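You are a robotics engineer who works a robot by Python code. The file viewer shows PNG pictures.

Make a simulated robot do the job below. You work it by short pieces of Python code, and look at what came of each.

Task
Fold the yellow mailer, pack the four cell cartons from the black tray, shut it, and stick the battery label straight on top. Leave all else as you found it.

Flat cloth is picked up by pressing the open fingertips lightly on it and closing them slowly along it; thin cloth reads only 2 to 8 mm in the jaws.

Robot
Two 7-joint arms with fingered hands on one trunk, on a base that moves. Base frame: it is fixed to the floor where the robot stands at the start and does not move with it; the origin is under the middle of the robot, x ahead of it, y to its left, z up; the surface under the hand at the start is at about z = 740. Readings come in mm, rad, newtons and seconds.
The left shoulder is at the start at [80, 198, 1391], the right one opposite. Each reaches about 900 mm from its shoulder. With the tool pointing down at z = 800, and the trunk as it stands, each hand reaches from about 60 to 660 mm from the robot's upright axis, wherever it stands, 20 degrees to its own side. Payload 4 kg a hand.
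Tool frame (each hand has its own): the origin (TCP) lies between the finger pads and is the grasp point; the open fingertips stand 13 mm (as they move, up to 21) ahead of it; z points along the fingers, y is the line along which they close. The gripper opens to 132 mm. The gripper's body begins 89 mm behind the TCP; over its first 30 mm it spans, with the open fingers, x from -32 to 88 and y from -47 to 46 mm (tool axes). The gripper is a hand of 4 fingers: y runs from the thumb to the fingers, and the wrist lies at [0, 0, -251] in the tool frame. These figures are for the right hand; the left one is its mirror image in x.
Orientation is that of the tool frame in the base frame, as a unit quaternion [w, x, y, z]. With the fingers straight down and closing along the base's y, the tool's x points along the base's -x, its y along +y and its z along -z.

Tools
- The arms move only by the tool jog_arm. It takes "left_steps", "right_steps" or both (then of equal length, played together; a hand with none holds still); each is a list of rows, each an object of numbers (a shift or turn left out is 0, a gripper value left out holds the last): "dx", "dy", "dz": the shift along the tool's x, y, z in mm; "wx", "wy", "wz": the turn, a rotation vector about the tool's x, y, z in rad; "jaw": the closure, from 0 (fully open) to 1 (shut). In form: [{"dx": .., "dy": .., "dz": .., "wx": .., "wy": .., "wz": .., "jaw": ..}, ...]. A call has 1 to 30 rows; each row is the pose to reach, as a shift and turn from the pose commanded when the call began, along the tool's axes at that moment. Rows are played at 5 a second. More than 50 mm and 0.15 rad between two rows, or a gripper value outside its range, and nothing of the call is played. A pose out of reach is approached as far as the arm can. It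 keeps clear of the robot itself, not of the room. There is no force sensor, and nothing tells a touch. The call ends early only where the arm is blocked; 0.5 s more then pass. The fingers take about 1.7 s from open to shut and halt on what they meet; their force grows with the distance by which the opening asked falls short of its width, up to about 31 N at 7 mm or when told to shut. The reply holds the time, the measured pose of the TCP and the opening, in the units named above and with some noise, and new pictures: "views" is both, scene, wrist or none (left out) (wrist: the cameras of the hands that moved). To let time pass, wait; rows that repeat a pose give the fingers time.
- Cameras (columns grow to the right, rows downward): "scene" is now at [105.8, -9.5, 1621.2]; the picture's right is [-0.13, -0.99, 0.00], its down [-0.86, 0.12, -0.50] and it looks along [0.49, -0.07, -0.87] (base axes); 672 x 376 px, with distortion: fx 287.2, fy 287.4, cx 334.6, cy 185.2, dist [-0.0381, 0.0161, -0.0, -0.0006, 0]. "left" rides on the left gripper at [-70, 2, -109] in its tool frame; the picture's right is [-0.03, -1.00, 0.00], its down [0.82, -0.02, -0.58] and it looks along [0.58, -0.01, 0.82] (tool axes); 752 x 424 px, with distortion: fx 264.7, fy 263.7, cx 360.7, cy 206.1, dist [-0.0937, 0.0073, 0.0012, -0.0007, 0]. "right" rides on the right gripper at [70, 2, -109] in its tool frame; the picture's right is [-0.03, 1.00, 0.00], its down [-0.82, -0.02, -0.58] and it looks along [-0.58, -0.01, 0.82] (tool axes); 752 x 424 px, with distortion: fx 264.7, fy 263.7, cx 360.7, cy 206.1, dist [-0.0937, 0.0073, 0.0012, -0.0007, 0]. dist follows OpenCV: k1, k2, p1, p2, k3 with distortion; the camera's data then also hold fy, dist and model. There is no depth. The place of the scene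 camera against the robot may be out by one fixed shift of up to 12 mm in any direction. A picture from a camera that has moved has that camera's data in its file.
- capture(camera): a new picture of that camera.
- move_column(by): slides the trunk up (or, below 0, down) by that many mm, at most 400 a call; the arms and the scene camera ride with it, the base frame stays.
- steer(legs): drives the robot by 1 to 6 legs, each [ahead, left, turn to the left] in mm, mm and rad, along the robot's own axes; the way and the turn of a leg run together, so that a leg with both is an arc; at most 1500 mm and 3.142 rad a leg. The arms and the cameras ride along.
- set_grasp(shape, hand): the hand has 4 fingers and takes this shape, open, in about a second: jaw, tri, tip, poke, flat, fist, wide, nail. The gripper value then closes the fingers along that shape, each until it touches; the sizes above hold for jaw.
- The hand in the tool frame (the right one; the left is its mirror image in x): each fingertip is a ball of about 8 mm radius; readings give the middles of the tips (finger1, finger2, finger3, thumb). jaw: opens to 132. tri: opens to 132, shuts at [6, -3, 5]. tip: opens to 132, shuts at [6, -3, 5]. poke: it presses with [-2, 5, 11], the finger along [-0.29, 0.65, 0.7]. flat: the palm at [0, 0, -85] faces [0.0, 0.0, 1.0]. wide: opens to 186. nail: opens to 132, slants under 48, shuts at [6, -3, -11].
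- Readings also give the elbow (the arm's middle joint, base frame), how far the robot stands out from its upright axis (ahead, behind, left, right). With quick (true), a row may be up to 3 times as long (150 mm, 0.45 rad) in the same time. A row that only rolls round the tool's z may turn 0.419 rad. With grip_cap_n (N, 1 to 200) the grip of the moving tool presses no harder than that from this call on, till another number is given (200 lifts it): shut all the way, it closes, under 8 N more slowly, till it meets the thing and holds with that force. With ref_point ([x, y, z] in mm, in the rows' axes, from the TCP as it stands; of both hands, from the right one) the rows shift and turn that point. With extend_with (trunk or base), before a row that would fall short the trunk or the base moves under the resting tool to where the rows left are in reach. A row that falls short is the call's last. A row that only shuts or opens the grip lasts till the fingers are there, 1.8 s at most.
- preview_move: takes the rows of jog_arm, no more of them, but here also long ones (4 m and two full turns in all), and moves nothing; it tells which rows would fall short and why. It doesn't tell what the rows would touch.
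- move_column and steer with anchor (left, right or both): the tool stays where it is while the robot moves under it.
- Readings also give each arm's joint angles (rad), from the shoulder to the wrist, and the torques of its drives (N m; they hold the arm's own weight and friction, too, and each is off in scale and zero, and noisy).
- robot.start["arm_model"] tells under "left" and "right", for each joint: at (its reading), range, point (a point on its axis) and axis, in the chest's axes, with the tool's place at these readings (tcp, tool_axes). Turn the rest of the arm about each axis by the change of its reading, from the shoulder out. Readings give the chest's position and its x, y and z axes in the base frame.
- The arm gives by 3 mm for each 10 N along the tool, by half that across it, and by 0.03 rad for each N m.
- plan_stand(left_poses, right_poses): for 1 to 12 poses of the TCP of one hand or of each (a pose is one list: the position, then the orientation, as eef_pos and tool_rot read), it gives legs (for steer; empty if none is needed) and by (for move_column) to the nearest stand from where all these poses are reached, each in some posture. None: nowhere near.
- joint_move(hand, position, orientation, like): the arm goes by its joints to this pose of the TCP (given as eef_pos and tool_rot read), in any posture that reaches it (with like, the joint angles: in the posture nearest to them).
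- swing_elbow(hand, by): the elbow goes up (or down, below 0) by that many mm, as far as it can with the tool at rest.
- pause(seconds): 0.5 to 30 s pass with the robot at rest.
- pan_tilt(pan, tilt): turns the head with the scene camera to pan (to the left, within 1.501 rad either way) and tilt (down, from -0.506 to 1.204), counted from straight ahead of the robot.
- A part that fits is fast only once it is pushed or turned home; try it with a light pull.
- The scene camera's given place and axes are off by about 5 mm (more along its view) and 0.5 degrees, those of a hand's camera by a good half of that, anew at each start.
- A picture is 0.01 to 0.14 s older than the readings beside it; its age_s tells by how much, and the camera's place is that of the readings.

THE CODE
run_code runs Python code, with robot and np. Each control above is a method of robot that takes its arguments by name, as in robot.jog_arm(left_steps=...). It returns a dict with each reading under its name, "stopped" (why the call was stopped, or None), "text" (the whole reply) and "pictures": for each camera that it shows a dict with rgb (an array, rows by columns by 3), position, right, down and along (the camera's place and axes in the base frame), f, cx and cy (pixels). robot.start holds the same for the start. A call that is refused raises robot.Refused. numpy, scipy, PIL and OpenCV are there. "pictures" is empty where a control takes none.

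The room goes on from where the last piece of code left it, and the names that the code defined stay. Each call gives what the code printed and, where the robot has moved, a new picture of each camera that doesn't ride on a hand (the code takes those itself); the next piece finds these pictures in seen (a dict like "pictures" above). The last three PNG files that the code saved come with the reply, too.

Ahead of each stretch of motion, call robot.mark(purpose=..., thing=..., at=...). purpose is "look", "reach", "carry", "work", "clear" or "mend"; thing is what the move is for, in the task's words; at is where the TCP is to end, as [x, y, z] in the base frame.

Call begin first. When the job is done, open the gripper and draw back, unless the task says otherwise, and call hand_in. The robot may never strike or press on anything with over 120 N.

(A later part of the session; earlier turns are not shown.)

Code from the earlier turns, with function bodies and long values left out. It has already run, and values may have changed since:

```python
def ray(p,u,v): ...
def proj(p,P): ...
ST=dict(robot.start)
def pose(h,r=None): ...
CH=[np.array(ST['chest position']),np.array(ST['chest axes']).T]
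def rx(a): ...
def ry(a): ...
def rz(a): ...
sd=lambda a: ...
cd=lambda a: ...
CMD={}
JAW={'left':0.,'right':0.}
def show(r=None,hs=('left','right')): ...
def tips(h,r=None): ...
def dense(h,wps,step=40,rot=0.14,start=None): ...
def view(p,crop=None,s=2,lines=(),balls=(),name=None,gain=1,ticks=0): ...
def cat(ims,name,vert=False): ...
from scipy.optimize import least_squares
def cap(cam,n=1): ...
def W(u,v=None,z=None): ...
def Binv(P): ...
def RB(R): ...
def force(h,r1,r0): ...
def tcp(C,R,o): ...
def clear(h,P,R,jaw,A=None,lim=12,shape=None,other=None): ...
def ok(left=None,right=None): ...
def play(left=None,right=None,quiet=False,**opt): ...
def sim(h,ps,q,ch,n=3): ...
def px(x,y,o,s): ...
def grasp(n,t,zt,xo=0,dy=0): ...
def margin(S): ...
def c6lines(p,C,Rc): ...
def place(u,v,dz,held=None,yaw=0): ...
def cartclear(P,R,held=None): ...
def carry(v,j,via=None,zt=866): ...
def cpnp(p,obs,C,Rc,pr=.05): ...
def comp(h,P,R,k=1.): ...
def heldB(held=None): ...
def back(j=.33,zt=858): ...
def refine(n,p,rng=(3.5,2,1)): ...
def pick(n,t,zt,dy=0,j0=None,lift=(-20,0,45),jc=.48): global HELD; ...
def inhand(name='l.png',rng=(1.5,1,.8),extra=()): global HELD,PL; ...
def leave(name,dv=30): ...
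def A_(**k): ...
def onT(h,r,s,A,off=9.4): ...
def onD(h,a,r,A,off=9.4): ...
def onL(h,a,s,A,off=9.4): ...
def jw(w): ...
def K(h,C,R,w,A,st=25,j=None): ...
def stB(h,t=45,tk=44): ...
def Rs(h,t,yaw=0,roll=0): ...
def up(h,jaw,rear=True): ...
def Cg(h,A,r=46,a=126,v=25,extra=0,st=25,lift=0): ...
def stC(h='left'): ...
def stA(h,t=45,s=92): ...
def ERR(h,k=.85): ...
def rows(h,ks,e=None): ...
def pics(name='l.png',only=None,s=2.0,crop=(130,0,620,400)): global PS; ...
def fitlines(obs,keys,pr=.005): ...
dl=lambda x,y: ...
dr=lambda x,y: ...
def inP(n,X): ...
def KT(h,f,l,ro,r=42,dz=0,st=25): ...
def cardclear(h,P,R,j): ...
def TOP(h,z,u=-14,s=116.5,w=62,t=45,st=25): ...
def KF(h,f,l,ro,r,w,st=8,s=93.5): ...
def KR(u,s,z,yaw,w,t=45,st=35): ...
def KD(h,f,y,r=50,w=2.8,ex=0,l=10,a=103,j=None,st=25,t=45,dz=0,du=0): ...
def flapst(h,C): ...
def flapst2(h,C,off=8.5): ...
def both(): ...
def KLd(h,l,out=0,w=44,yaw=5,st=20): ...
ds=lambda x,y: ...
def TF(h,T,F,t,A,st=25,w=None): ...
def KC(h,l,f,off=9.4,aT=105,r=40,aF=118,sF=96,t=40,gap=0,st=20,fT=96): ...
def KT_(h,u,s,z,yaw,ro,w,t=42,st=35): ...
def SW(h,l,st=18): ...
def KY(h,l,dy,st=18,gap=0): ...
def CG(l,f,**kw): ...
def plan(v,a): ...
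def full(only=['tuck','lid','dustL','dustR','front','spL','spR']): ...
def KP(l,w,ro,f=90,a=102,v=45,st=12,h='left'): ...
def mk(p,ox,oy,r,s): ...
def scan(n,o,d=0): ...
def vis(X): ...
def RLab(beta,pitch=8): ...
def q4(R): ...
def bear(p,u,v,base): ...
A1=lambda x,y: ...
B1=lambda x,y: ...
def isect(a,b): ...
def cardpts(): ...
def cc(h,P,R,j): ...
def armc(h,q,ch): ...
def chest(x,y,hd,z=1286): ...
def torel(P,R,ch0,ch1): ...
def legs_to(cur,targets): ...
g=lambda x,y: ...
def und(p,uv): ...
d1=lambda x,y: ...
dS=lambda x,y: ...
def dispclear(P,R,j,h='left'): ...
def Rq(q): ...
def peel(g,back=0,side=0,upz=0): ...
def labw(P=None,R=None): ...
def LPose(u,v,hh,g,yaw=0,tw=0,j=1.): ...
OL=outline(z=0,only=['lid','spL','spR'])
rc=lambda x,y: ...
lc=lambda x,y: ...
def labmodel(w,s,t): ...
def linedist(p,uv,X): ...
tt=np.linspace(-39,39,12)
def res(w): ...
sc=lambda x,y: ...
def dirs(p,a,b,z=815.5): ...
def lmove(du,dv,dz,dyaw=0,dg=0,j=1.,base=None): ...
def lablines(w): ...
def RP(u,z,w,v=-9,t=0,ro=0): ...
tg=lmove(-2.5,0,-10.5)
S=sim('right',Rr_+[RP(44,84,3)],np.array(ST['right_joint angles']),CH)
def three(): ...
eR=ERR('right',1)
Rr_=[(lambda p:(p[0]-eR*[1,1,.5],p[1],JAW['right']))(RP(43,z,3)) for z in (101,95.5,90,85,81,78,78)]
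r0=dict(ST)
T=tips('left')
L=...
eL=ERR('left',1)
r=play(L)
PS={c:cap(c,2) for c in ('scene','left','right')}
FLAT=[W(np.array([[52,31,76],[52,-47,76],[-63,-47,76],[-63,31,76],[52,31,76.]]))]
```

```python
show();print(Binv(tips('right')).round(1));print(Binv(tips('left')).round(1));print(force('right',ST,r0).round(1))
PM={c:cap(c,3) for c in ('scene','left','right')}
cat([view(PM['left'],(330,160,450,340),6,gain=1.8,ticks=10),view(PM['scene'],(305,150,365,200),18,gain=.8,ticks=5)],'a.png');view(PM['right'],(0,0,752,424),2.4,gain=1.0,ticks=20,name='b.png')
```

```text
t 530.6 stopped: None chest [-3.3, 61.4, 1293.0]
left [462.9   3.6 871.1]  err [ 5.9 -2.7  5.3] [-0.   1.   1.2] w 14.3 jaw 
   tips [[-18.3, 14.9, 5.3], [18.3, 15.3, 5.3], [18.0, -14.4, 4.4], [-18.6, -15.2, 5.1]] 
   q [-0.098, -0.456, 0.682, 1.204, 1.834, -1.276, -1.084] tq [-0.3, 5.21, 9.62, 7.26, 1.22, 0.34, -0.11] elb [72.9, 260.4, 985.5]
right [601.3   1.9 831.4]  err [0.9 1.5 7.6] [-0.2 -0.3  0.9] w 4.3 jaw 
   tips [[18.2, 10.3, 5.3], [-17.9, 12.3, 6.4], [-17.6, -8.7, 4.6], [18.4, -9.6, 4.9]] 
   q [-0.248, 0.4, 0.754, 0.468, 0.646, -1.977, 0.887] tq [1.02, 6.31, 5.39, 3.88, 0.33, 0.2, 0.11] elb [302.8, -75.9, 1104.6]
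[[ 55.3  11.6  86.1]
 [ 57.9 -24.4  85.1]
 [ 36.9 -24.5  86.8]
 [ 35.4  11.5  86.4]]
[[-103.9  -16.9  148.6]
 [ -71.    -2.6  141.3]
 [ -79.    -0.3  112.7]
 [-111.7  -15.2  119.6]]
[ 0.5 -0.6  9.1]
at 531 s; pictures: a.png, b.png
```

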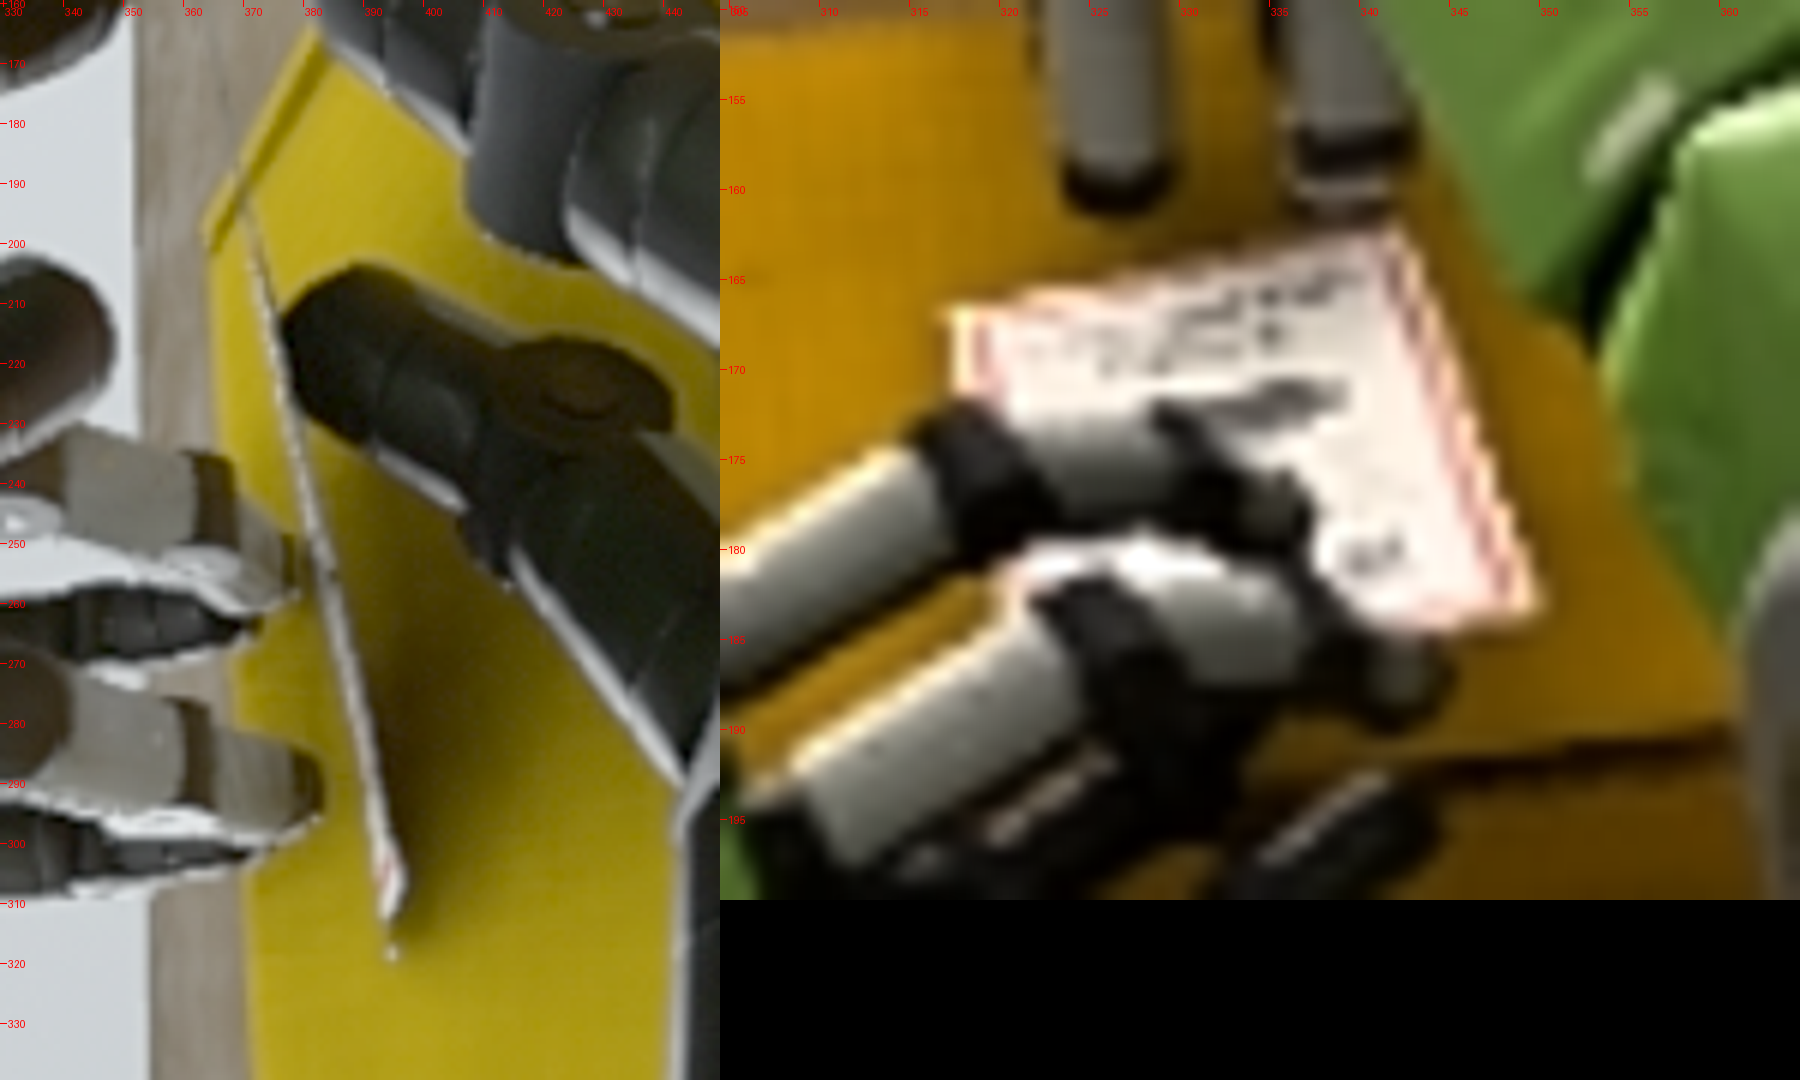

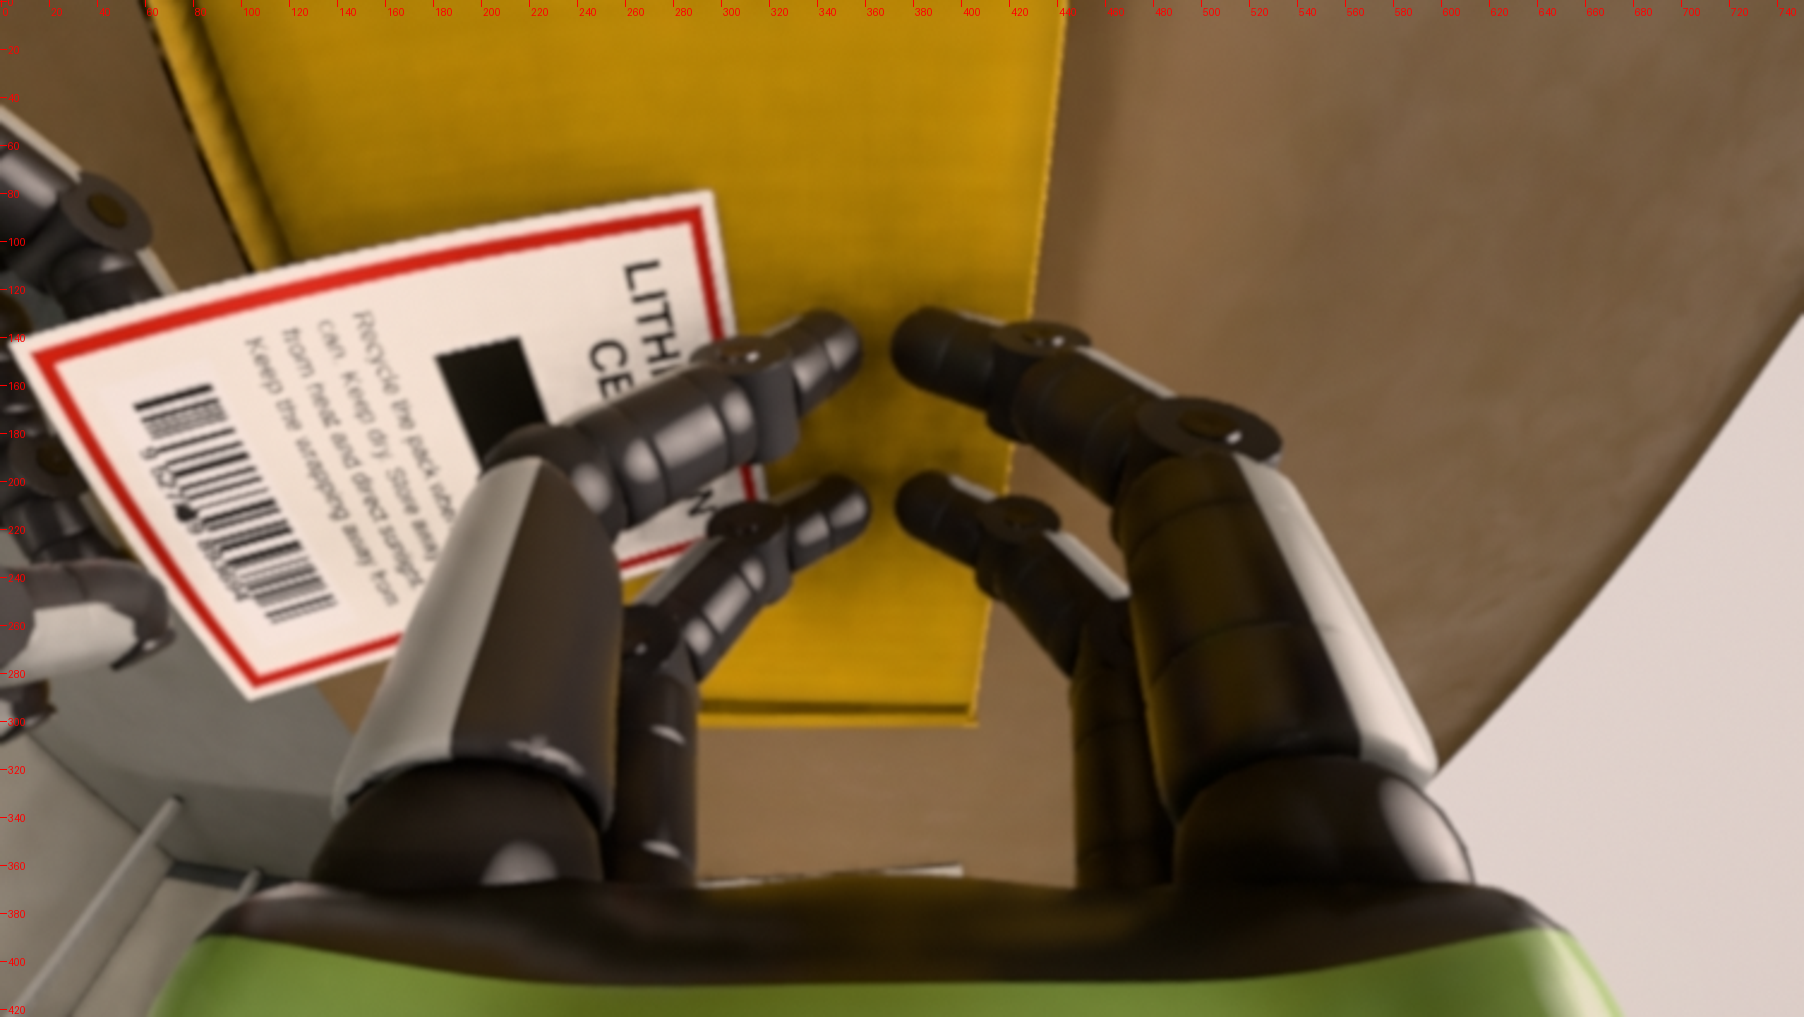

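```python
def lab3(w,s,t,Ln=116):
    """w = u,v,z (near edge middle), yaw, pitch, twist, bend1, bend2"""
    s=np.atleast_1d(np.array(s,float));a=Ln/3;x=np.minimum(s,a)+np.clip(s-a,0,a)*cd(w[6])+np.clip(s-2*a,0,None)*cd(w[6]+w[7]);z=-np.clip(s-a,0,a)*sd(w[6])-np.clip(s-2*a,0,None)*sd(w[6]+w[7])
    return W(np.c_[x,t+0*x,z]@(rz(w[3])@ry(w[4])@rx(w[5])).T+w[:3])
def fitlab(w0,pts,edges,Ln=116):
    def res(w):
        o=[];Ln=w[8]
        for p,uv,s,t in pts: o+=list(proj(p,lab3(w,s*Ln,t*w[9]/2,Ln))[0]-uv)
        for p,uv,e in edges:
            X={'L':lambda:lab3(w,np.linspace(0,Ln,40),w[9]/2,Ln),'R':lambda:lab3(w,np.linspace(0,Ln,40),-w[9]/2,Ln),'F':lambda:lab3(w,tt*0+Ln,tt*w[9]/78,Ln),'N':lambda:lab3(w,tt*0,tt*w[9]/78,Ln)}[e]();o.append(linedist(p,np.array(uv,float),X))
        return np.r_[o,(w[8]-116)*.1,(w[9]-78)*.15]
    s=least_squares(res,np.r_[w0[:8],116,78]);w=s.x;print(w.round(1),'res',np.abs(s.fun).max().round(1))
    for a,b,n in ((0,1,'NL'),(0,-1,'NR'),(1,1,'FL'),(1,-1,'FR')): print(n,Binv(lab3(w,a*w[8],b*w[9]/2,w[8]))[0].round(1),end=' ')
    print();return w
r2=lambda x,y:px(x,y,(0,0),2.4);l2=lambda x,y:px(x,y,(330,160),6);s2=lambda x,y:px(x-720,y,(305,150),18)
wm=fitlab([-90,-2,125,3,24,0,0,0],[(PM['right'],r2(712,190),1,1),(PM['right'],r2(8,343),0,1),(PM['right'],r2(250,700),0,-1),(PM['scene'],s2(942,308),1,1),(PM['scene'],s2(1395,222),1,-1),(PM['scene'],s2(1542,606),0,-1),(PM['left'],l2(391,953),1,1),(PM['left'],l2(243,195),0,-1),(PM['left'],l2(403,880),0,1)],
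 [(PM['right'],r2(170,296),'L'),(PM['right'],r2(330,255),'L'),(PM['right'],r2(520,218),'L'),(PM['right'],r2(400,660),'R'),(PM['right'],r2(625,583),'R'),(PM['right'],r2(769,500),'F')])
print('thumb tip',Binv(tips('left')[2]).round(1))
```

```text
[-77.6   2.4 124.1   3.3   2.   -5.6  29.4  12.6 111.1  68.3] res 19.5
NL [-79.6  36.3 120.8] NR [-75.5 -31.5 127.5] FL [15.7 37.6 74.6] FR [ 19.9 -30.3  81.3] 
thumb tip [-79.   -0.3 112.7]
at 531 s; pictures: none, as the robot has not moved
```

```python
wm=fitlab([-90,-2,125,3,24,0,0,0],[(PM['right'],r2(712,190),1,1),(PM['right'],r2(8,343),0,1),(PM['right'],r2(250,700),0,-1),(PM['scene'],s2(942,308),1,1),(PM['scene'],s2(1395,222),1,-1),(PM['scene'],s2(1542,606),0,-1),(PM['left'],l2(391,953),1,1),(PM['left'],l2(243,195),0,-1)],
 [(PM['right'],r2(170,296),'L'),(PM['right'],r2(330,255),'L'),(PM['right'],r2(520,218),'L'),(PM['right'],r2(400,660),'R'),(PM['right'],r2(625,583),'R'),(PM['right'],r2(769,500),'F'),(PM['left'],l2(318,550),'N')])
def ll3(w):
    s=np.linspace(0,w[8],13);return [np.vstack([lab3(w,s,w[9]/2,w[8]),lab3(w,s[::-1],-w[9]/2,w[8]),lab3(w,s[:1],w[9]/2,w[8])])]
cat([view(PM['left'],(330,160,450,340),5,ll3(wm),gain=1.8,ticks=10),view(PM['right'],(0,40,440,320),3,ll3(wm),ticks=20)],'a.png')
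```

```text
[-78.9   0.6 124.6   5.5   1.8  -5.4  26.2  19.4 113.5  65.8] res 19.5
NL [-82.1  33.2 121.5] NR [-75.6 -31.9 127.8] FL [14.7 38.4 75. ] FR [ 21.2 -26.8  81.3]
at 531 s; pictures: a.png
```

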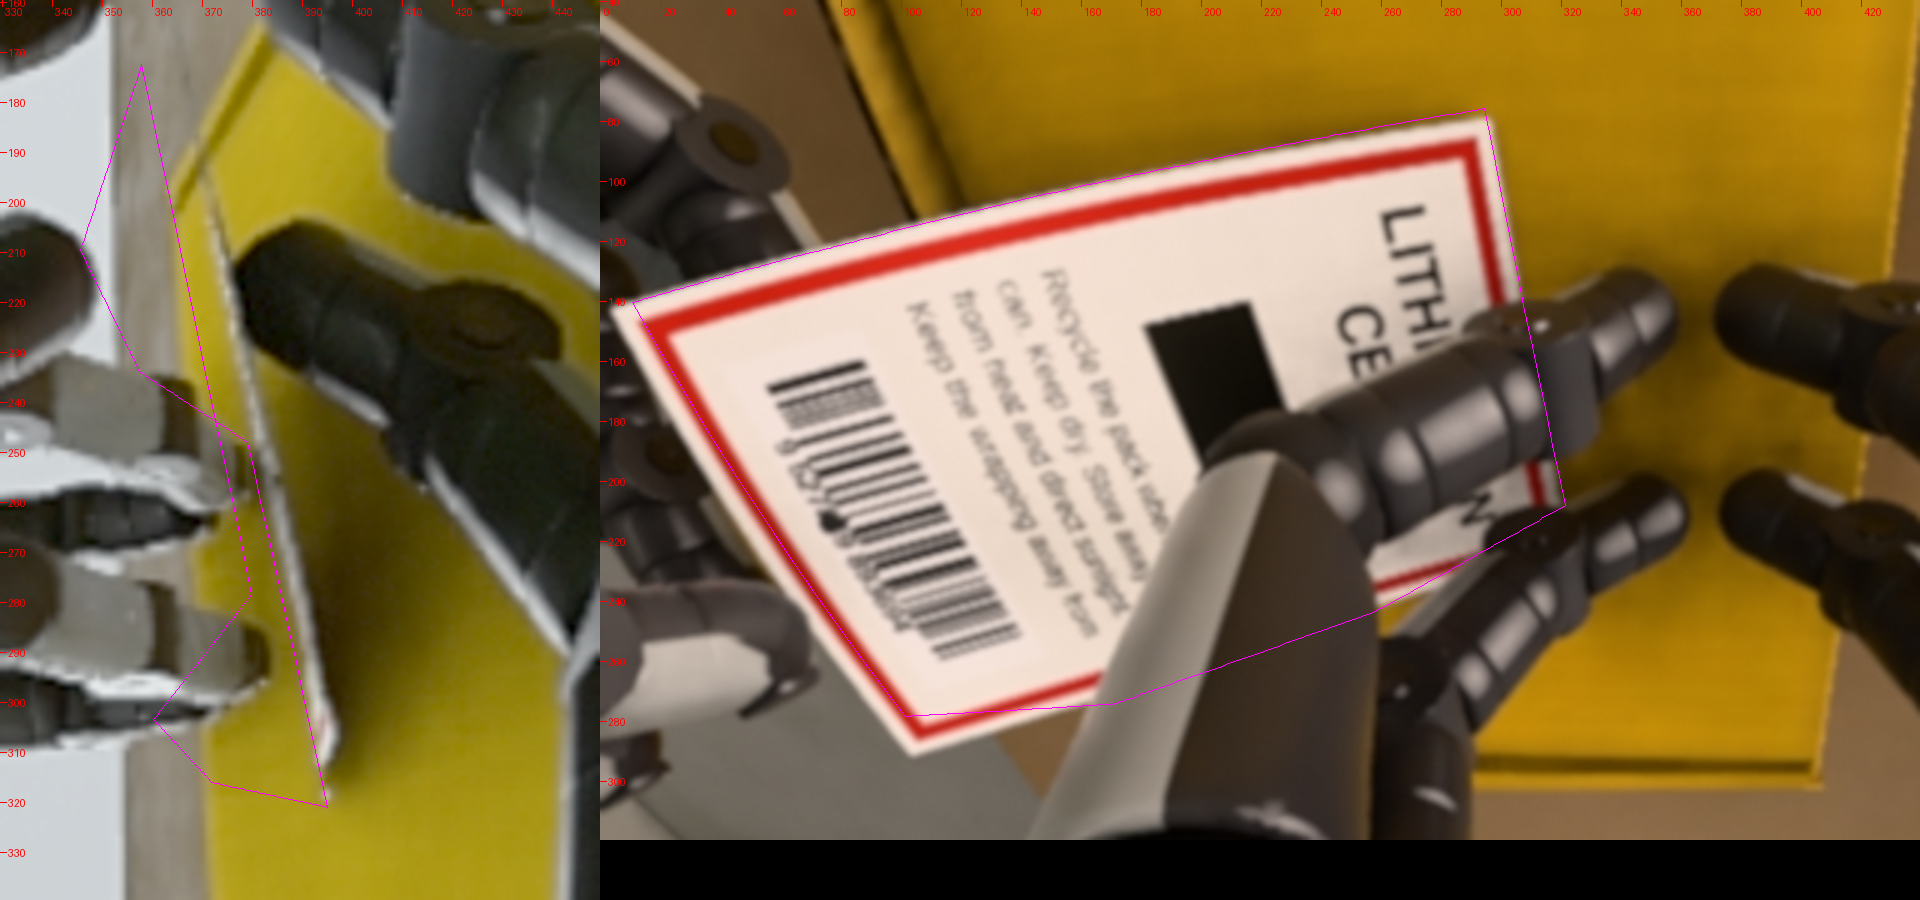

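```python
wm=fitlab([-90,-2,125,3,24,0,0,0],[(PM['right'],r2(712,190),1,1),(PM['right'],r2(8,343),0,1),(PM['right'],r2(250,700),0,-1),(PM['scene'],s2(942,308),1,1),(PM['scene'],s2(1395,222),1,-1),(PM['scene'],s2(1542,606),0,-1),(PM['left'],l2(391,953),1,1)],
 [(PM['right'],r2(170,296),'L'),(PM['right'],r2(330,255),'L'),(PM['right'],r2(520,218),'L'),(PM['right'],r2(400,660),'R'),(PM['right'],r2(625,583),'R'),(PM['right'],r2(769,500),'F'),(PM['left'],l2(318,550),'N'),(PM['left'],l2(255,230),'N')])
cat([view(PM['left'],(330,130,450,340),4.2,ll3(wm),gain=1.8,ticks=10),view(PM['right'],(0,40,440,320),3,ll3(wm),ticks=20)],'a.png')
sp=ray(PM['right'],*px(833-600,521,(0,40),3));o=np.array(PM['right']['position']);X=lab3(wm,np.repeat(np.linspace(0,38,39),41),np.tile(np.linspace(-20,20,41),39),wm[8]);i=np.linalg.norm(np.cross(X-o,sp),axis=1).argmin();print('spot s,t',i//41,i%41-20,Binv(X[i]).round(1))
```

```text
[-85.7  -5.2 123.6   2.7  20.6  -5.1   9.   -8.9 113.9  76.4] res 1.2
NL [-88.7  32.8 120.4] NR [-82.7 -43.2 126.7] FL [15.2 37.2 74.8] FR [ 21.3 -38.7  81.2] 
spot s,t 12 4 [-74.8  -0.7 119. ]
at 531 s; pictures: a.png
```

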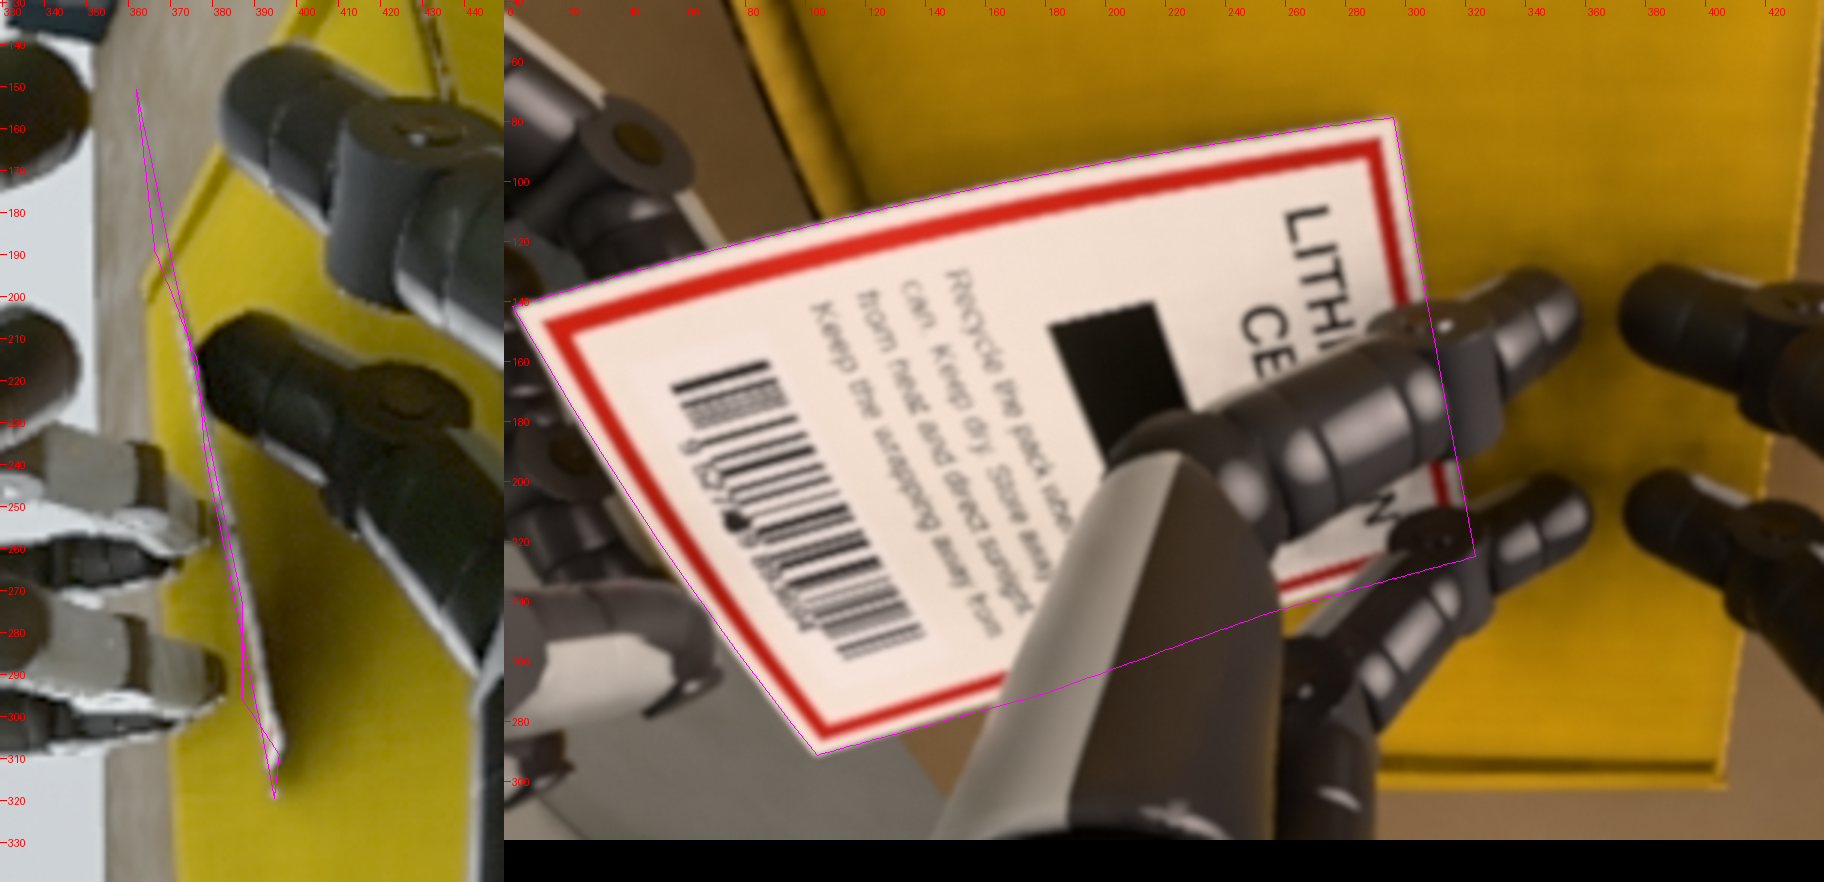

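```python
eL=ERR('left',1);base0=(CMD['left'][0].copy(),CMD['left'][1].copy());pc0=Binv(pose('left')[0]+pose('left')[1]@[18,0,2]);print(pc0.round(1))
def LM(u,hh,g,v=-6.,yaw=0,j=1.):
    return lmove(u-pc0[0],v-pc0[1],75.5+hh-pc0[2],yaw,g-14,j,base0)
def RQ(u,z,w=20,v=-9,yaw=90):
    R=rz(yaw)@Rs('right',0);return (tcp(W(u,v,z),R,[0,0,5]),R,jw(w))
Rm_=pose('left')[1]@CMD['left'][1].T
for u,hh,g in ((-33,55,14),(-33,45,14),(-33,40,18),(-33,35,29),(-33,28,42),(-33.5,22,52),(-33,23,56)):
    p=LM(u,hh,g);print(hh,g,clear('left',p[0]+eL,Rm_@p[1],1.,lim=9,other=RQ(30,125)),'|',clear('left',p[0]+eL,Rm_@p[1],1.,lim=-9,other=RQ(24,84)))
p=LM(-33.5,22,52)
for w in (14,30): print(w,clear('left',p[0]+eL,Rm_@p[1],jw(w),lim=9,other=RQ(24,84)))
ps=dense('left',[LM(-33,55,14),LM(-33.5,22,52)]);S=sim('left',ps,np.array(ST['left_joint angles']),CH);print(margin(S),S[-1].round(2))
ps=dense('right',[RQ(44,112,4,yaw=0),RQ(36,125),RQ(24,84)]);S=sim('right',ps,np.array(ST['right_joint angles']),CH);print(margin(S),S[-1].round(2))
```

```text
[-76.3   1.1 127. ]
55 14 [] | ['HAND F-m-cam 12']
45 14 ['lid:T+p(out) 8', 'HAND F+m-F+m 29'] | ['HAND F-p-cam 19']
40 18 ['lid:T+p(out) 5', 'HAND F+m-F+d 28'] | ['HAND F-p-cam 19']
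35 29 ['lid:T+p(out) 5', 'tuck:T+p(in) 8', 'HAND F+m-F+m 23'] | ['HAND F-p-cam 15']
28 42 ['lid:T+p(out) 6', 'tuck:T+p(in) 8', 'HAND F+p-F+m 16'] | ['HAND F+p-F+p 7']
22 52 ['lid:T+m(out) 6', 'tuck:T+p(in) 7', 'HAND F+p-F+m 12'] | ['HAND F+p-F+p 1']
23 56 ['lid:T+m(out) 8', 'HAND F+p-F+m 10'] | ['HAND F+p-F+p -2']
14 ['front:T+p(in) 7', 'lid:T+m(out) 2', 'tuck:T+p(out) 5', 'HAND F+p-F+p -2']
30 ['front:T+p(in) 3', 'lid:T+m(out) -2', 'tuck:T+m(in) 2', 'HAND F+p-F+p -5']
0.43224060518288415 [-0.08 -0.2   0.76  0.87  1.7  -1.5  -0.32  0.  ]
1.1824814367197722 [-0.25  0.33  0.65  0.74  0.73 -2.13 -0.58  0.05]
at 531 s; pictures: none, as the robot has not moved
```

```python
def RQ(u,z,w=5,v=-19,yaw=90):
    R=rz(yaw)@Rs('right',0);return (tcp(W(u,v,z),R,[0,0,5]),R,jw(w))
p=LM(-33.5,22.5,51)
for w in (0,14): print(w,clear('left',p[0]+eL,Rm_@p[1],jw(w),lim=9,other=RQ(27,84)))
Rr_=dense('right',[RQ(44,96,JAW and 132*(1-JAW['right']),-9,0)+(10,),RQ(48,122,132*(1-JAW['right']),-12,10)+(15,),RQ(42,128,132*(1-JAW['right']))+(20,)],rot=.3)
P,R_=CMD['left'];L=[(P,R_,jw(14))]*2+[(P,R_,1.)]*3+dense('left',[LM(-60,54,14,-3,-1)+(12,),LM(-35,54,14,-6,-2.5)+(12,)],start=(P,R_,1.))
print(len(L),len(Rr_))
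n=max(len(L),len(Rr_))
for i in range(n):
    a=L[min(i,len(L)-1)];b=Rr_[min(i,len(Rr_)-1)];print(clear('left',a[0]+eL,Rm_@a[1],a[2],lim=0,other=b),end='')
print();ok(L,Rr_)
```

```text
0 ['lid:T+m(out) 6', 'tuck:T+p(in) 7', 'HAND F+m-F+p 8']
14 ['front:T+p(in) 7', 'lid:T+m(out) 2', 'tuck:T+p(out) 5', 'HAND F+m-F+p 4']
10 9
[][][][][][][][][][]
every row is in reach
left fingertips at the last pose, as now bent (base frame): [[494.0, -14.0, 888.0], [527.0, -1.0, 881.0], [520.0, 1.0, 853.0], [487.0, -12.0, 859.0]]
right fingertips at the last pose, as now bent (base frame): [[579.0, 1.0, 867.0], [615.0, 2.0, 866.0], [616.0, -18.0, 868.0], [579.0, -20.0, 868.0]]
at 531 s; pictures: scene
```

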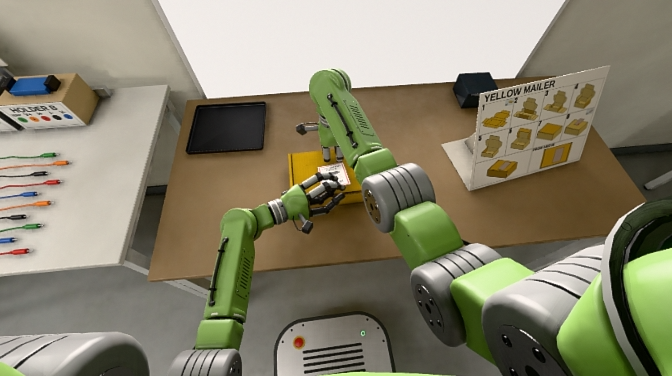

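```python
wR=132*(1-JAW['right'])
Rr_=dense('right',[RQ(44,96,wR,-9,0)+(10,),RQ(48,120,wR,-12,15)+(15,),RQ(42,128,wR,-23)+(20,)])
L=[(P,R_,jw(14))]*2+[(P,R_,1.)]*3+dense('left',[LM(-60,54,14,-3,-1)+(8,),LM(-35,54,14,-6,-2.5)+(8,)],start=(P,R_,1.))
print(len(L),len(Rr_));ok(L,Rr_)
robot.mark(purpose='mend',thing='battery label',at=L[-1][0].tolist())
r=play(L,Rr_);PS={c:cap(c,2) for c in ('scene','left','right')};T=tips('left');pc=Binv((T[1]+T[2])/2);print('pinch',pc.round(1))
FLAT=[W(np.array([[59,30,76],[59,-48,76],[-56,-48,76],[-56,30,76],[59,30,76.]]))];three()
```

```text
12 14
every row is in reach
left fingertips at the last pose, as now bent (base frame): [[494.0, -14.0, 888.0], [527.0, -1.0, 881.0], [520.0, 1.0, 853.0], [487.0, -12.0, 859.0]]
right fingertips at the last pose, as now bent (base frame): [[579.0, -3.0, 867.0], [615.0, -2.0, 866.0], [616.0, -22.0, 868.0], [579.0, -24.0, 868.0]]
t 534.9 stopped: None chest [-1.5, 61.4, 1291.1]
left [506.1  -2.3 870.1]  err [ 8.  -2.4  1.8] [-0.4  1.   1.4] w 1.2 jaw 
   tips [[-17.6, 5.2, 4.0], [18.1, 1.1, 2.1], [19.1, -7.7, 3.3], [-17.7, -4.2, 3.1]] 
   q [-0.089, -0.276, 0.653, 1.047, 1.861, -1.337, -1.077] tq [-1.15, 7.75, 10.87, 7.34, 1.28, 0.43, -0.08] elb [125.1, 258.0, 985.0]
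right [596.6 -13.6 871.9]  err [-1.6  0.8 -1.1] [-0.5  0.2  0.7] w 4.4 jaw 
   tips [[18.5, 10.2, 4.7], [-18.0, 8.7, 5.9], [-17.6, -8.7, 4.6], [18.4, -9.6, 4.9]] 
   q [-0.225, 0.365, 0.757, 0.668, 0.801, -2.248, -0.552] tq [1.47, 10.28, 9.59, 8.34, 0.21, -0.01, 0.03] elb [296.2, -81.5, 1092.3]
pinch [-33.   -6.  122.6]
at 535 s; pictures: scene, a.png, b.png
```

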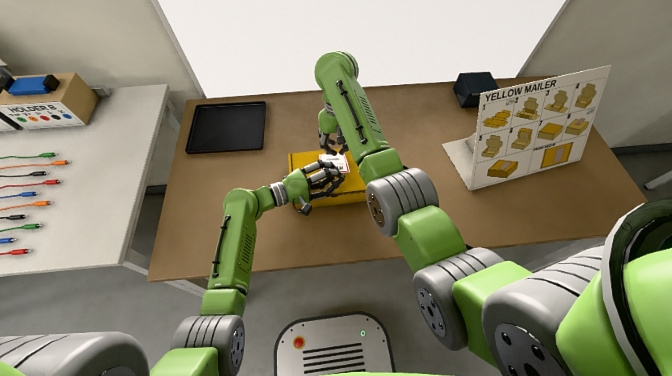

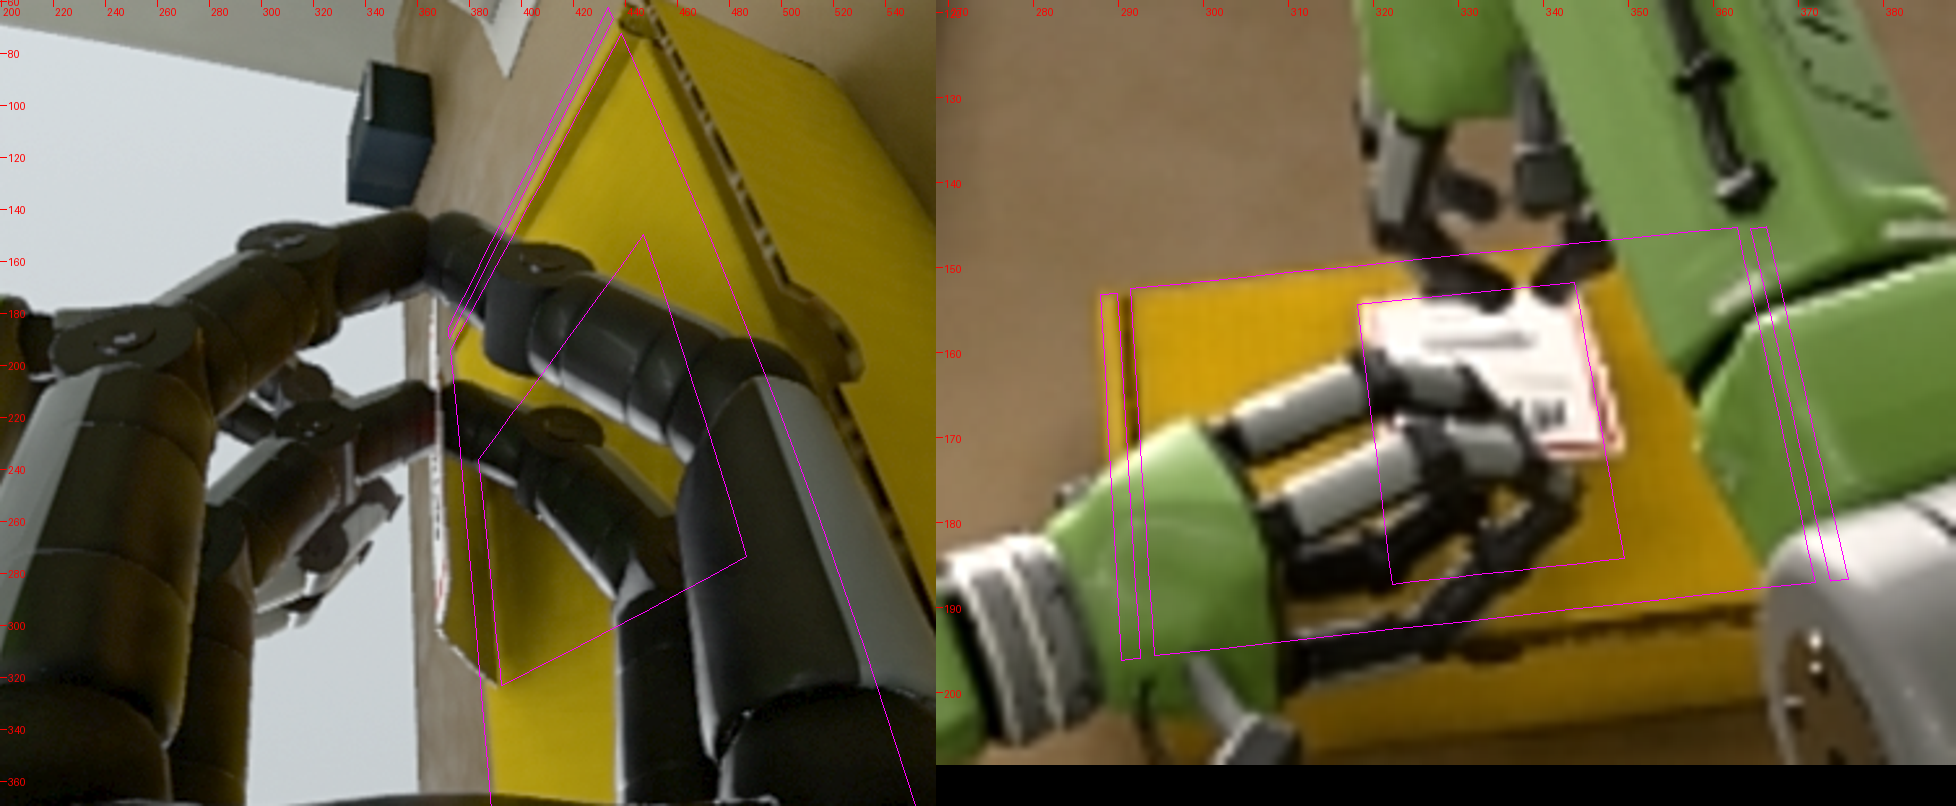

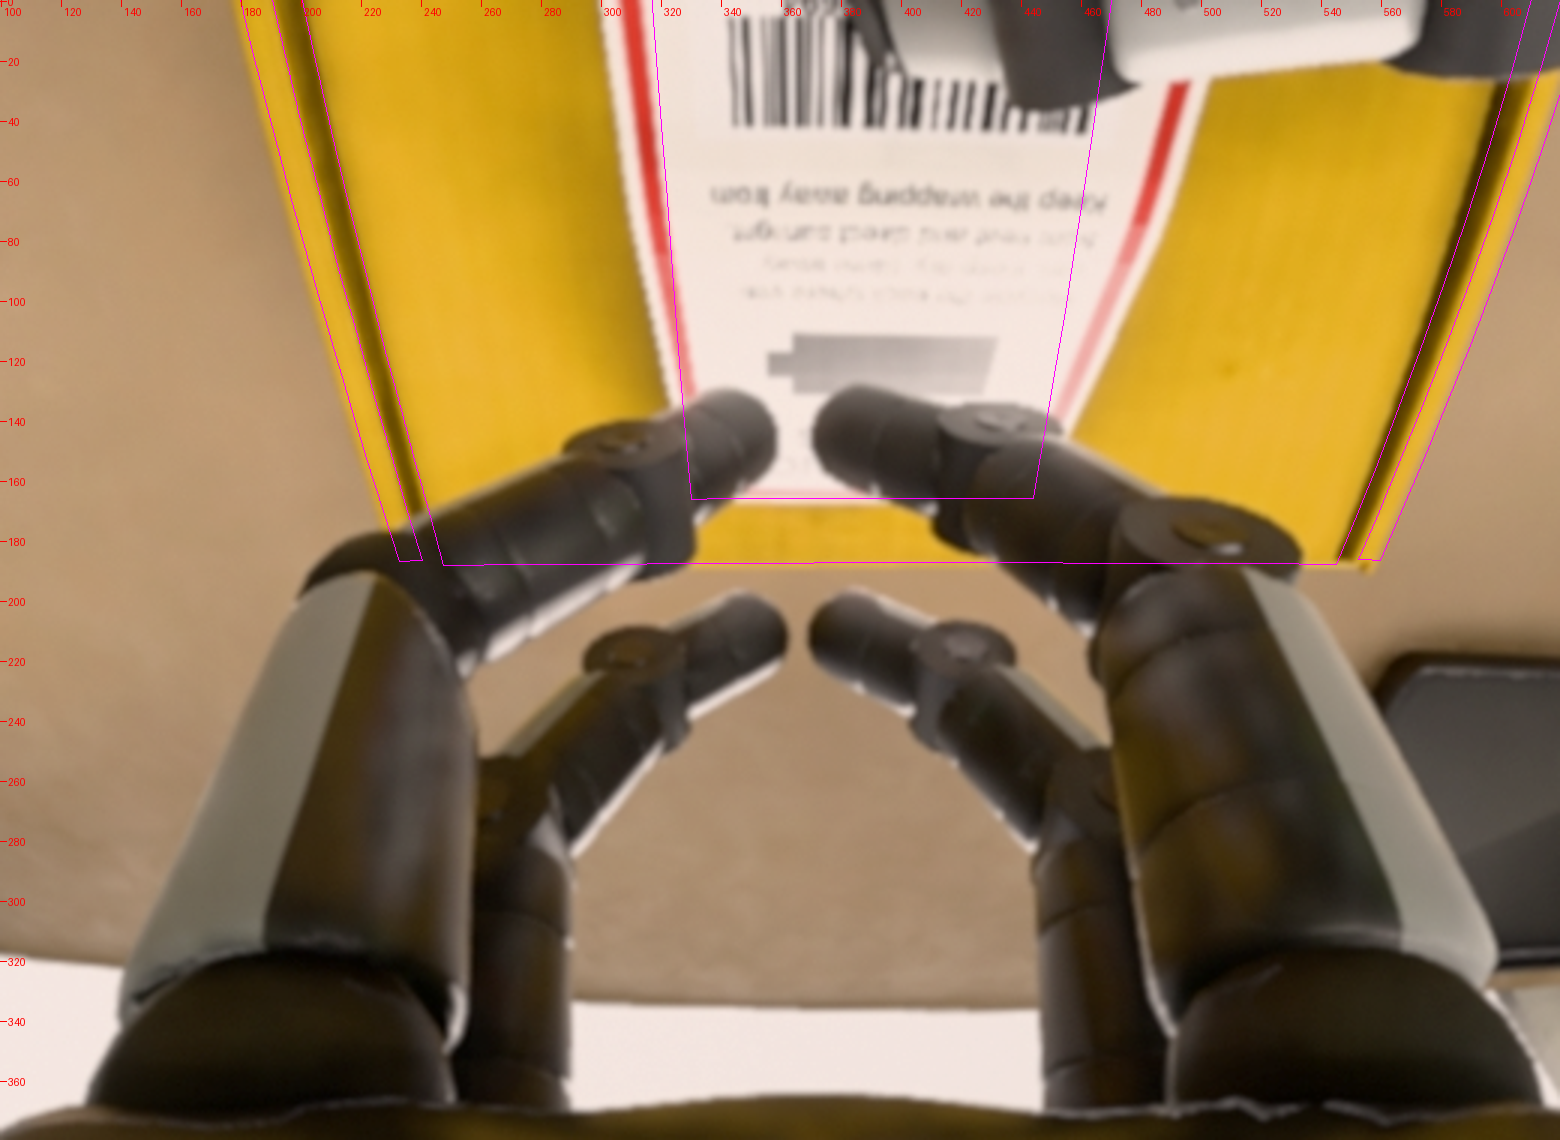

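```python
r3=lambda x,y:px(x,y,(100,0),3);sc=lambda x,y:px(x-936,y,(269,119),8.5)
wm=fitlab([-44,-9,125,0,14,0,12,2],[(PS['scene'],sc(1625,456),0,-1),(PS['left'],lc(499,686),1,1),(PS['left'],lc(448,582),0,1)],
 [(PS['right'],r3(601,20),'R'),(PS['right'],r3(615,130),'R'),(PS['right'],r3(637,260),'R'),(PS['right'],r3(668,395),'R'),(PS['right'],r3(1208,90),'L'),(PS['right'],r3(1170,215),'L'),(PS['right'],r3(1125,320),'L'),(PS['right'],r3(1073,430),'L'),(PS['right'],r3(725,505),'F'),(PS['right'],r3(890,506),'F'),(PS['left'],lc(438,632),'L'),(PS['left'],lc(479,470),'F'),(PS['scene'],sc(1545,461),'N')])
print('lid gaps',dirs(PS['right'],r3(290,10),r3(418,505)),dirs(PS['right'],r3(1507,90),r3(1347,560)),'back',dirs(PS['right'],r3(700,568),r3(1310,569)))
cat([view(PS['left'],(330,130,450,340),4.2,ll3(wm),gain=1.8,ticks=10),view(PS['right'],(160,0,620,220),3,ll3(wm),ticks=20)],'a.png')
```

```text
[-40.5  -8.9 124.   -0.5  14.4   1.2  16.    1.2 113.9  78.2] res 1.4
NL [-40.   30.2 124.8] NR [-41.  -48.  123.2] FL [61.9 29.8 76.2] FR [ 60.8 -48.4  74.7] 
lid gaps (array([ -39. , -112.6]), array([  59.8, -112.5]), np.float64(0.1)) (array([-28.8, 110.1]), array([ 75.2, 113. ]), np.float64(1.6)) back (array([ 77.7, -47.3]), array([ 77.9, 104. ]), np.float64(-0.1))
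at 535 s; pictures: a.png
```

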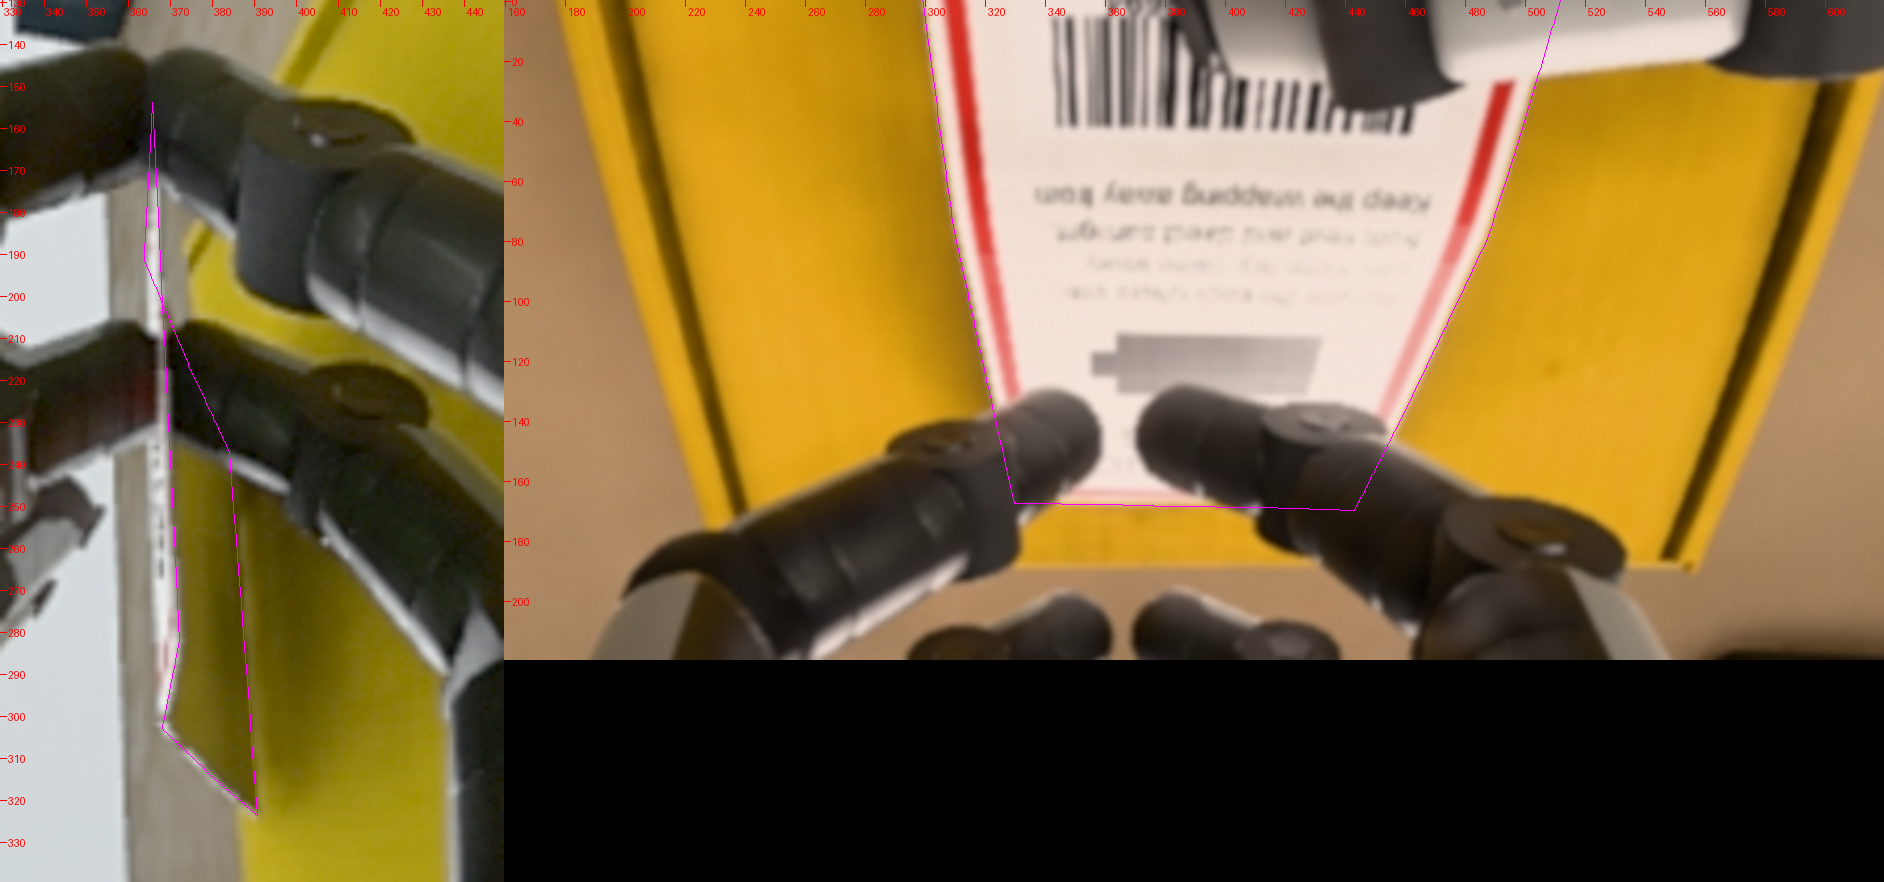

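```python
Pm,Rm=pose('left');PT=np.array([18.4,-3.3,2.7]);base1=(CMD['left'][0].copy(),CMD['left'][1].copy());pc1=Binv(Pm+Rm@PT);eL=ERR('left',1);Rm_=Rm@base1[1].T;print(pc1.round(1))
def LN(u,hh,g,dv=0,j=1.,tw=-1.0,yaw=.4):
    P,R=base1;C=P+R@PT;R1=rz(yaw)@ry(g)@rx(tw)@ry(-14.4)@R
    return (tcp(C+RB(np.array([u-pc1[0],dv,75.5+hh-pc1[2]])),R1,PT),R1,j)
L=dense('left',[LN(-37,42,20)+(6,),LN(-38.5,37,30)+(6,),LN(-37.3,31,42)+(6,),LN(-34.8,26,51)+(6,)],rot=.11)
for p in L: print(clear('left',p[0]+eL,Rm_@p[1],1.,lim=9,other=(*CMD['right'],JAW['right'])))
ok(L)
robot.mark(purpose='carry',thing='battery label',at=L[-1][0].tolist())
r=play(L);PS={c:cap(c,2) for c in ('scene','left','right')};T=tips('left');pc=Binv((T[1]+T[2])/2);print('pinch',pc.round(1));three()
```

```text
[-33.1  -6.1 122.6]
[]
[]
[]
[]
[]
[]
[]
every row is in reach
left fingertips at the last pose, as now bent (base frame): [[505.0, -12.0, 873.0], [524.0, 3.0, 846.0], [517.0, 2.0, 840.0], [498.0, -11.0, 868.0]]
t 536.8 stopped: None chest [-1.1, 61.4, 1291.1]
left [510.1  -2.2 857.9]  err [ 5.9 -2.3  1.9] [-0.2  0.9  1.3] w 1.2 jaw 
   tips [[-17.6, 5.2, 4.0], [18.1, 1.1, 2.1], [19.1, -7.7, 3.3], [-17.7, -4.2, 3.1]] 
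   q [-0.079, -0.213, 0.775, 0.888, 1.735, -1.496, -0.321] tq [-0.29, 9.04, 11.51, 7.24, 1.26, 0.47, -0.1] elb [160.0, 252.8, 1003.4]
pinch [-36.9  -6.1 101.6]
at 537 s; pictures: scene, a.png, b.png
```

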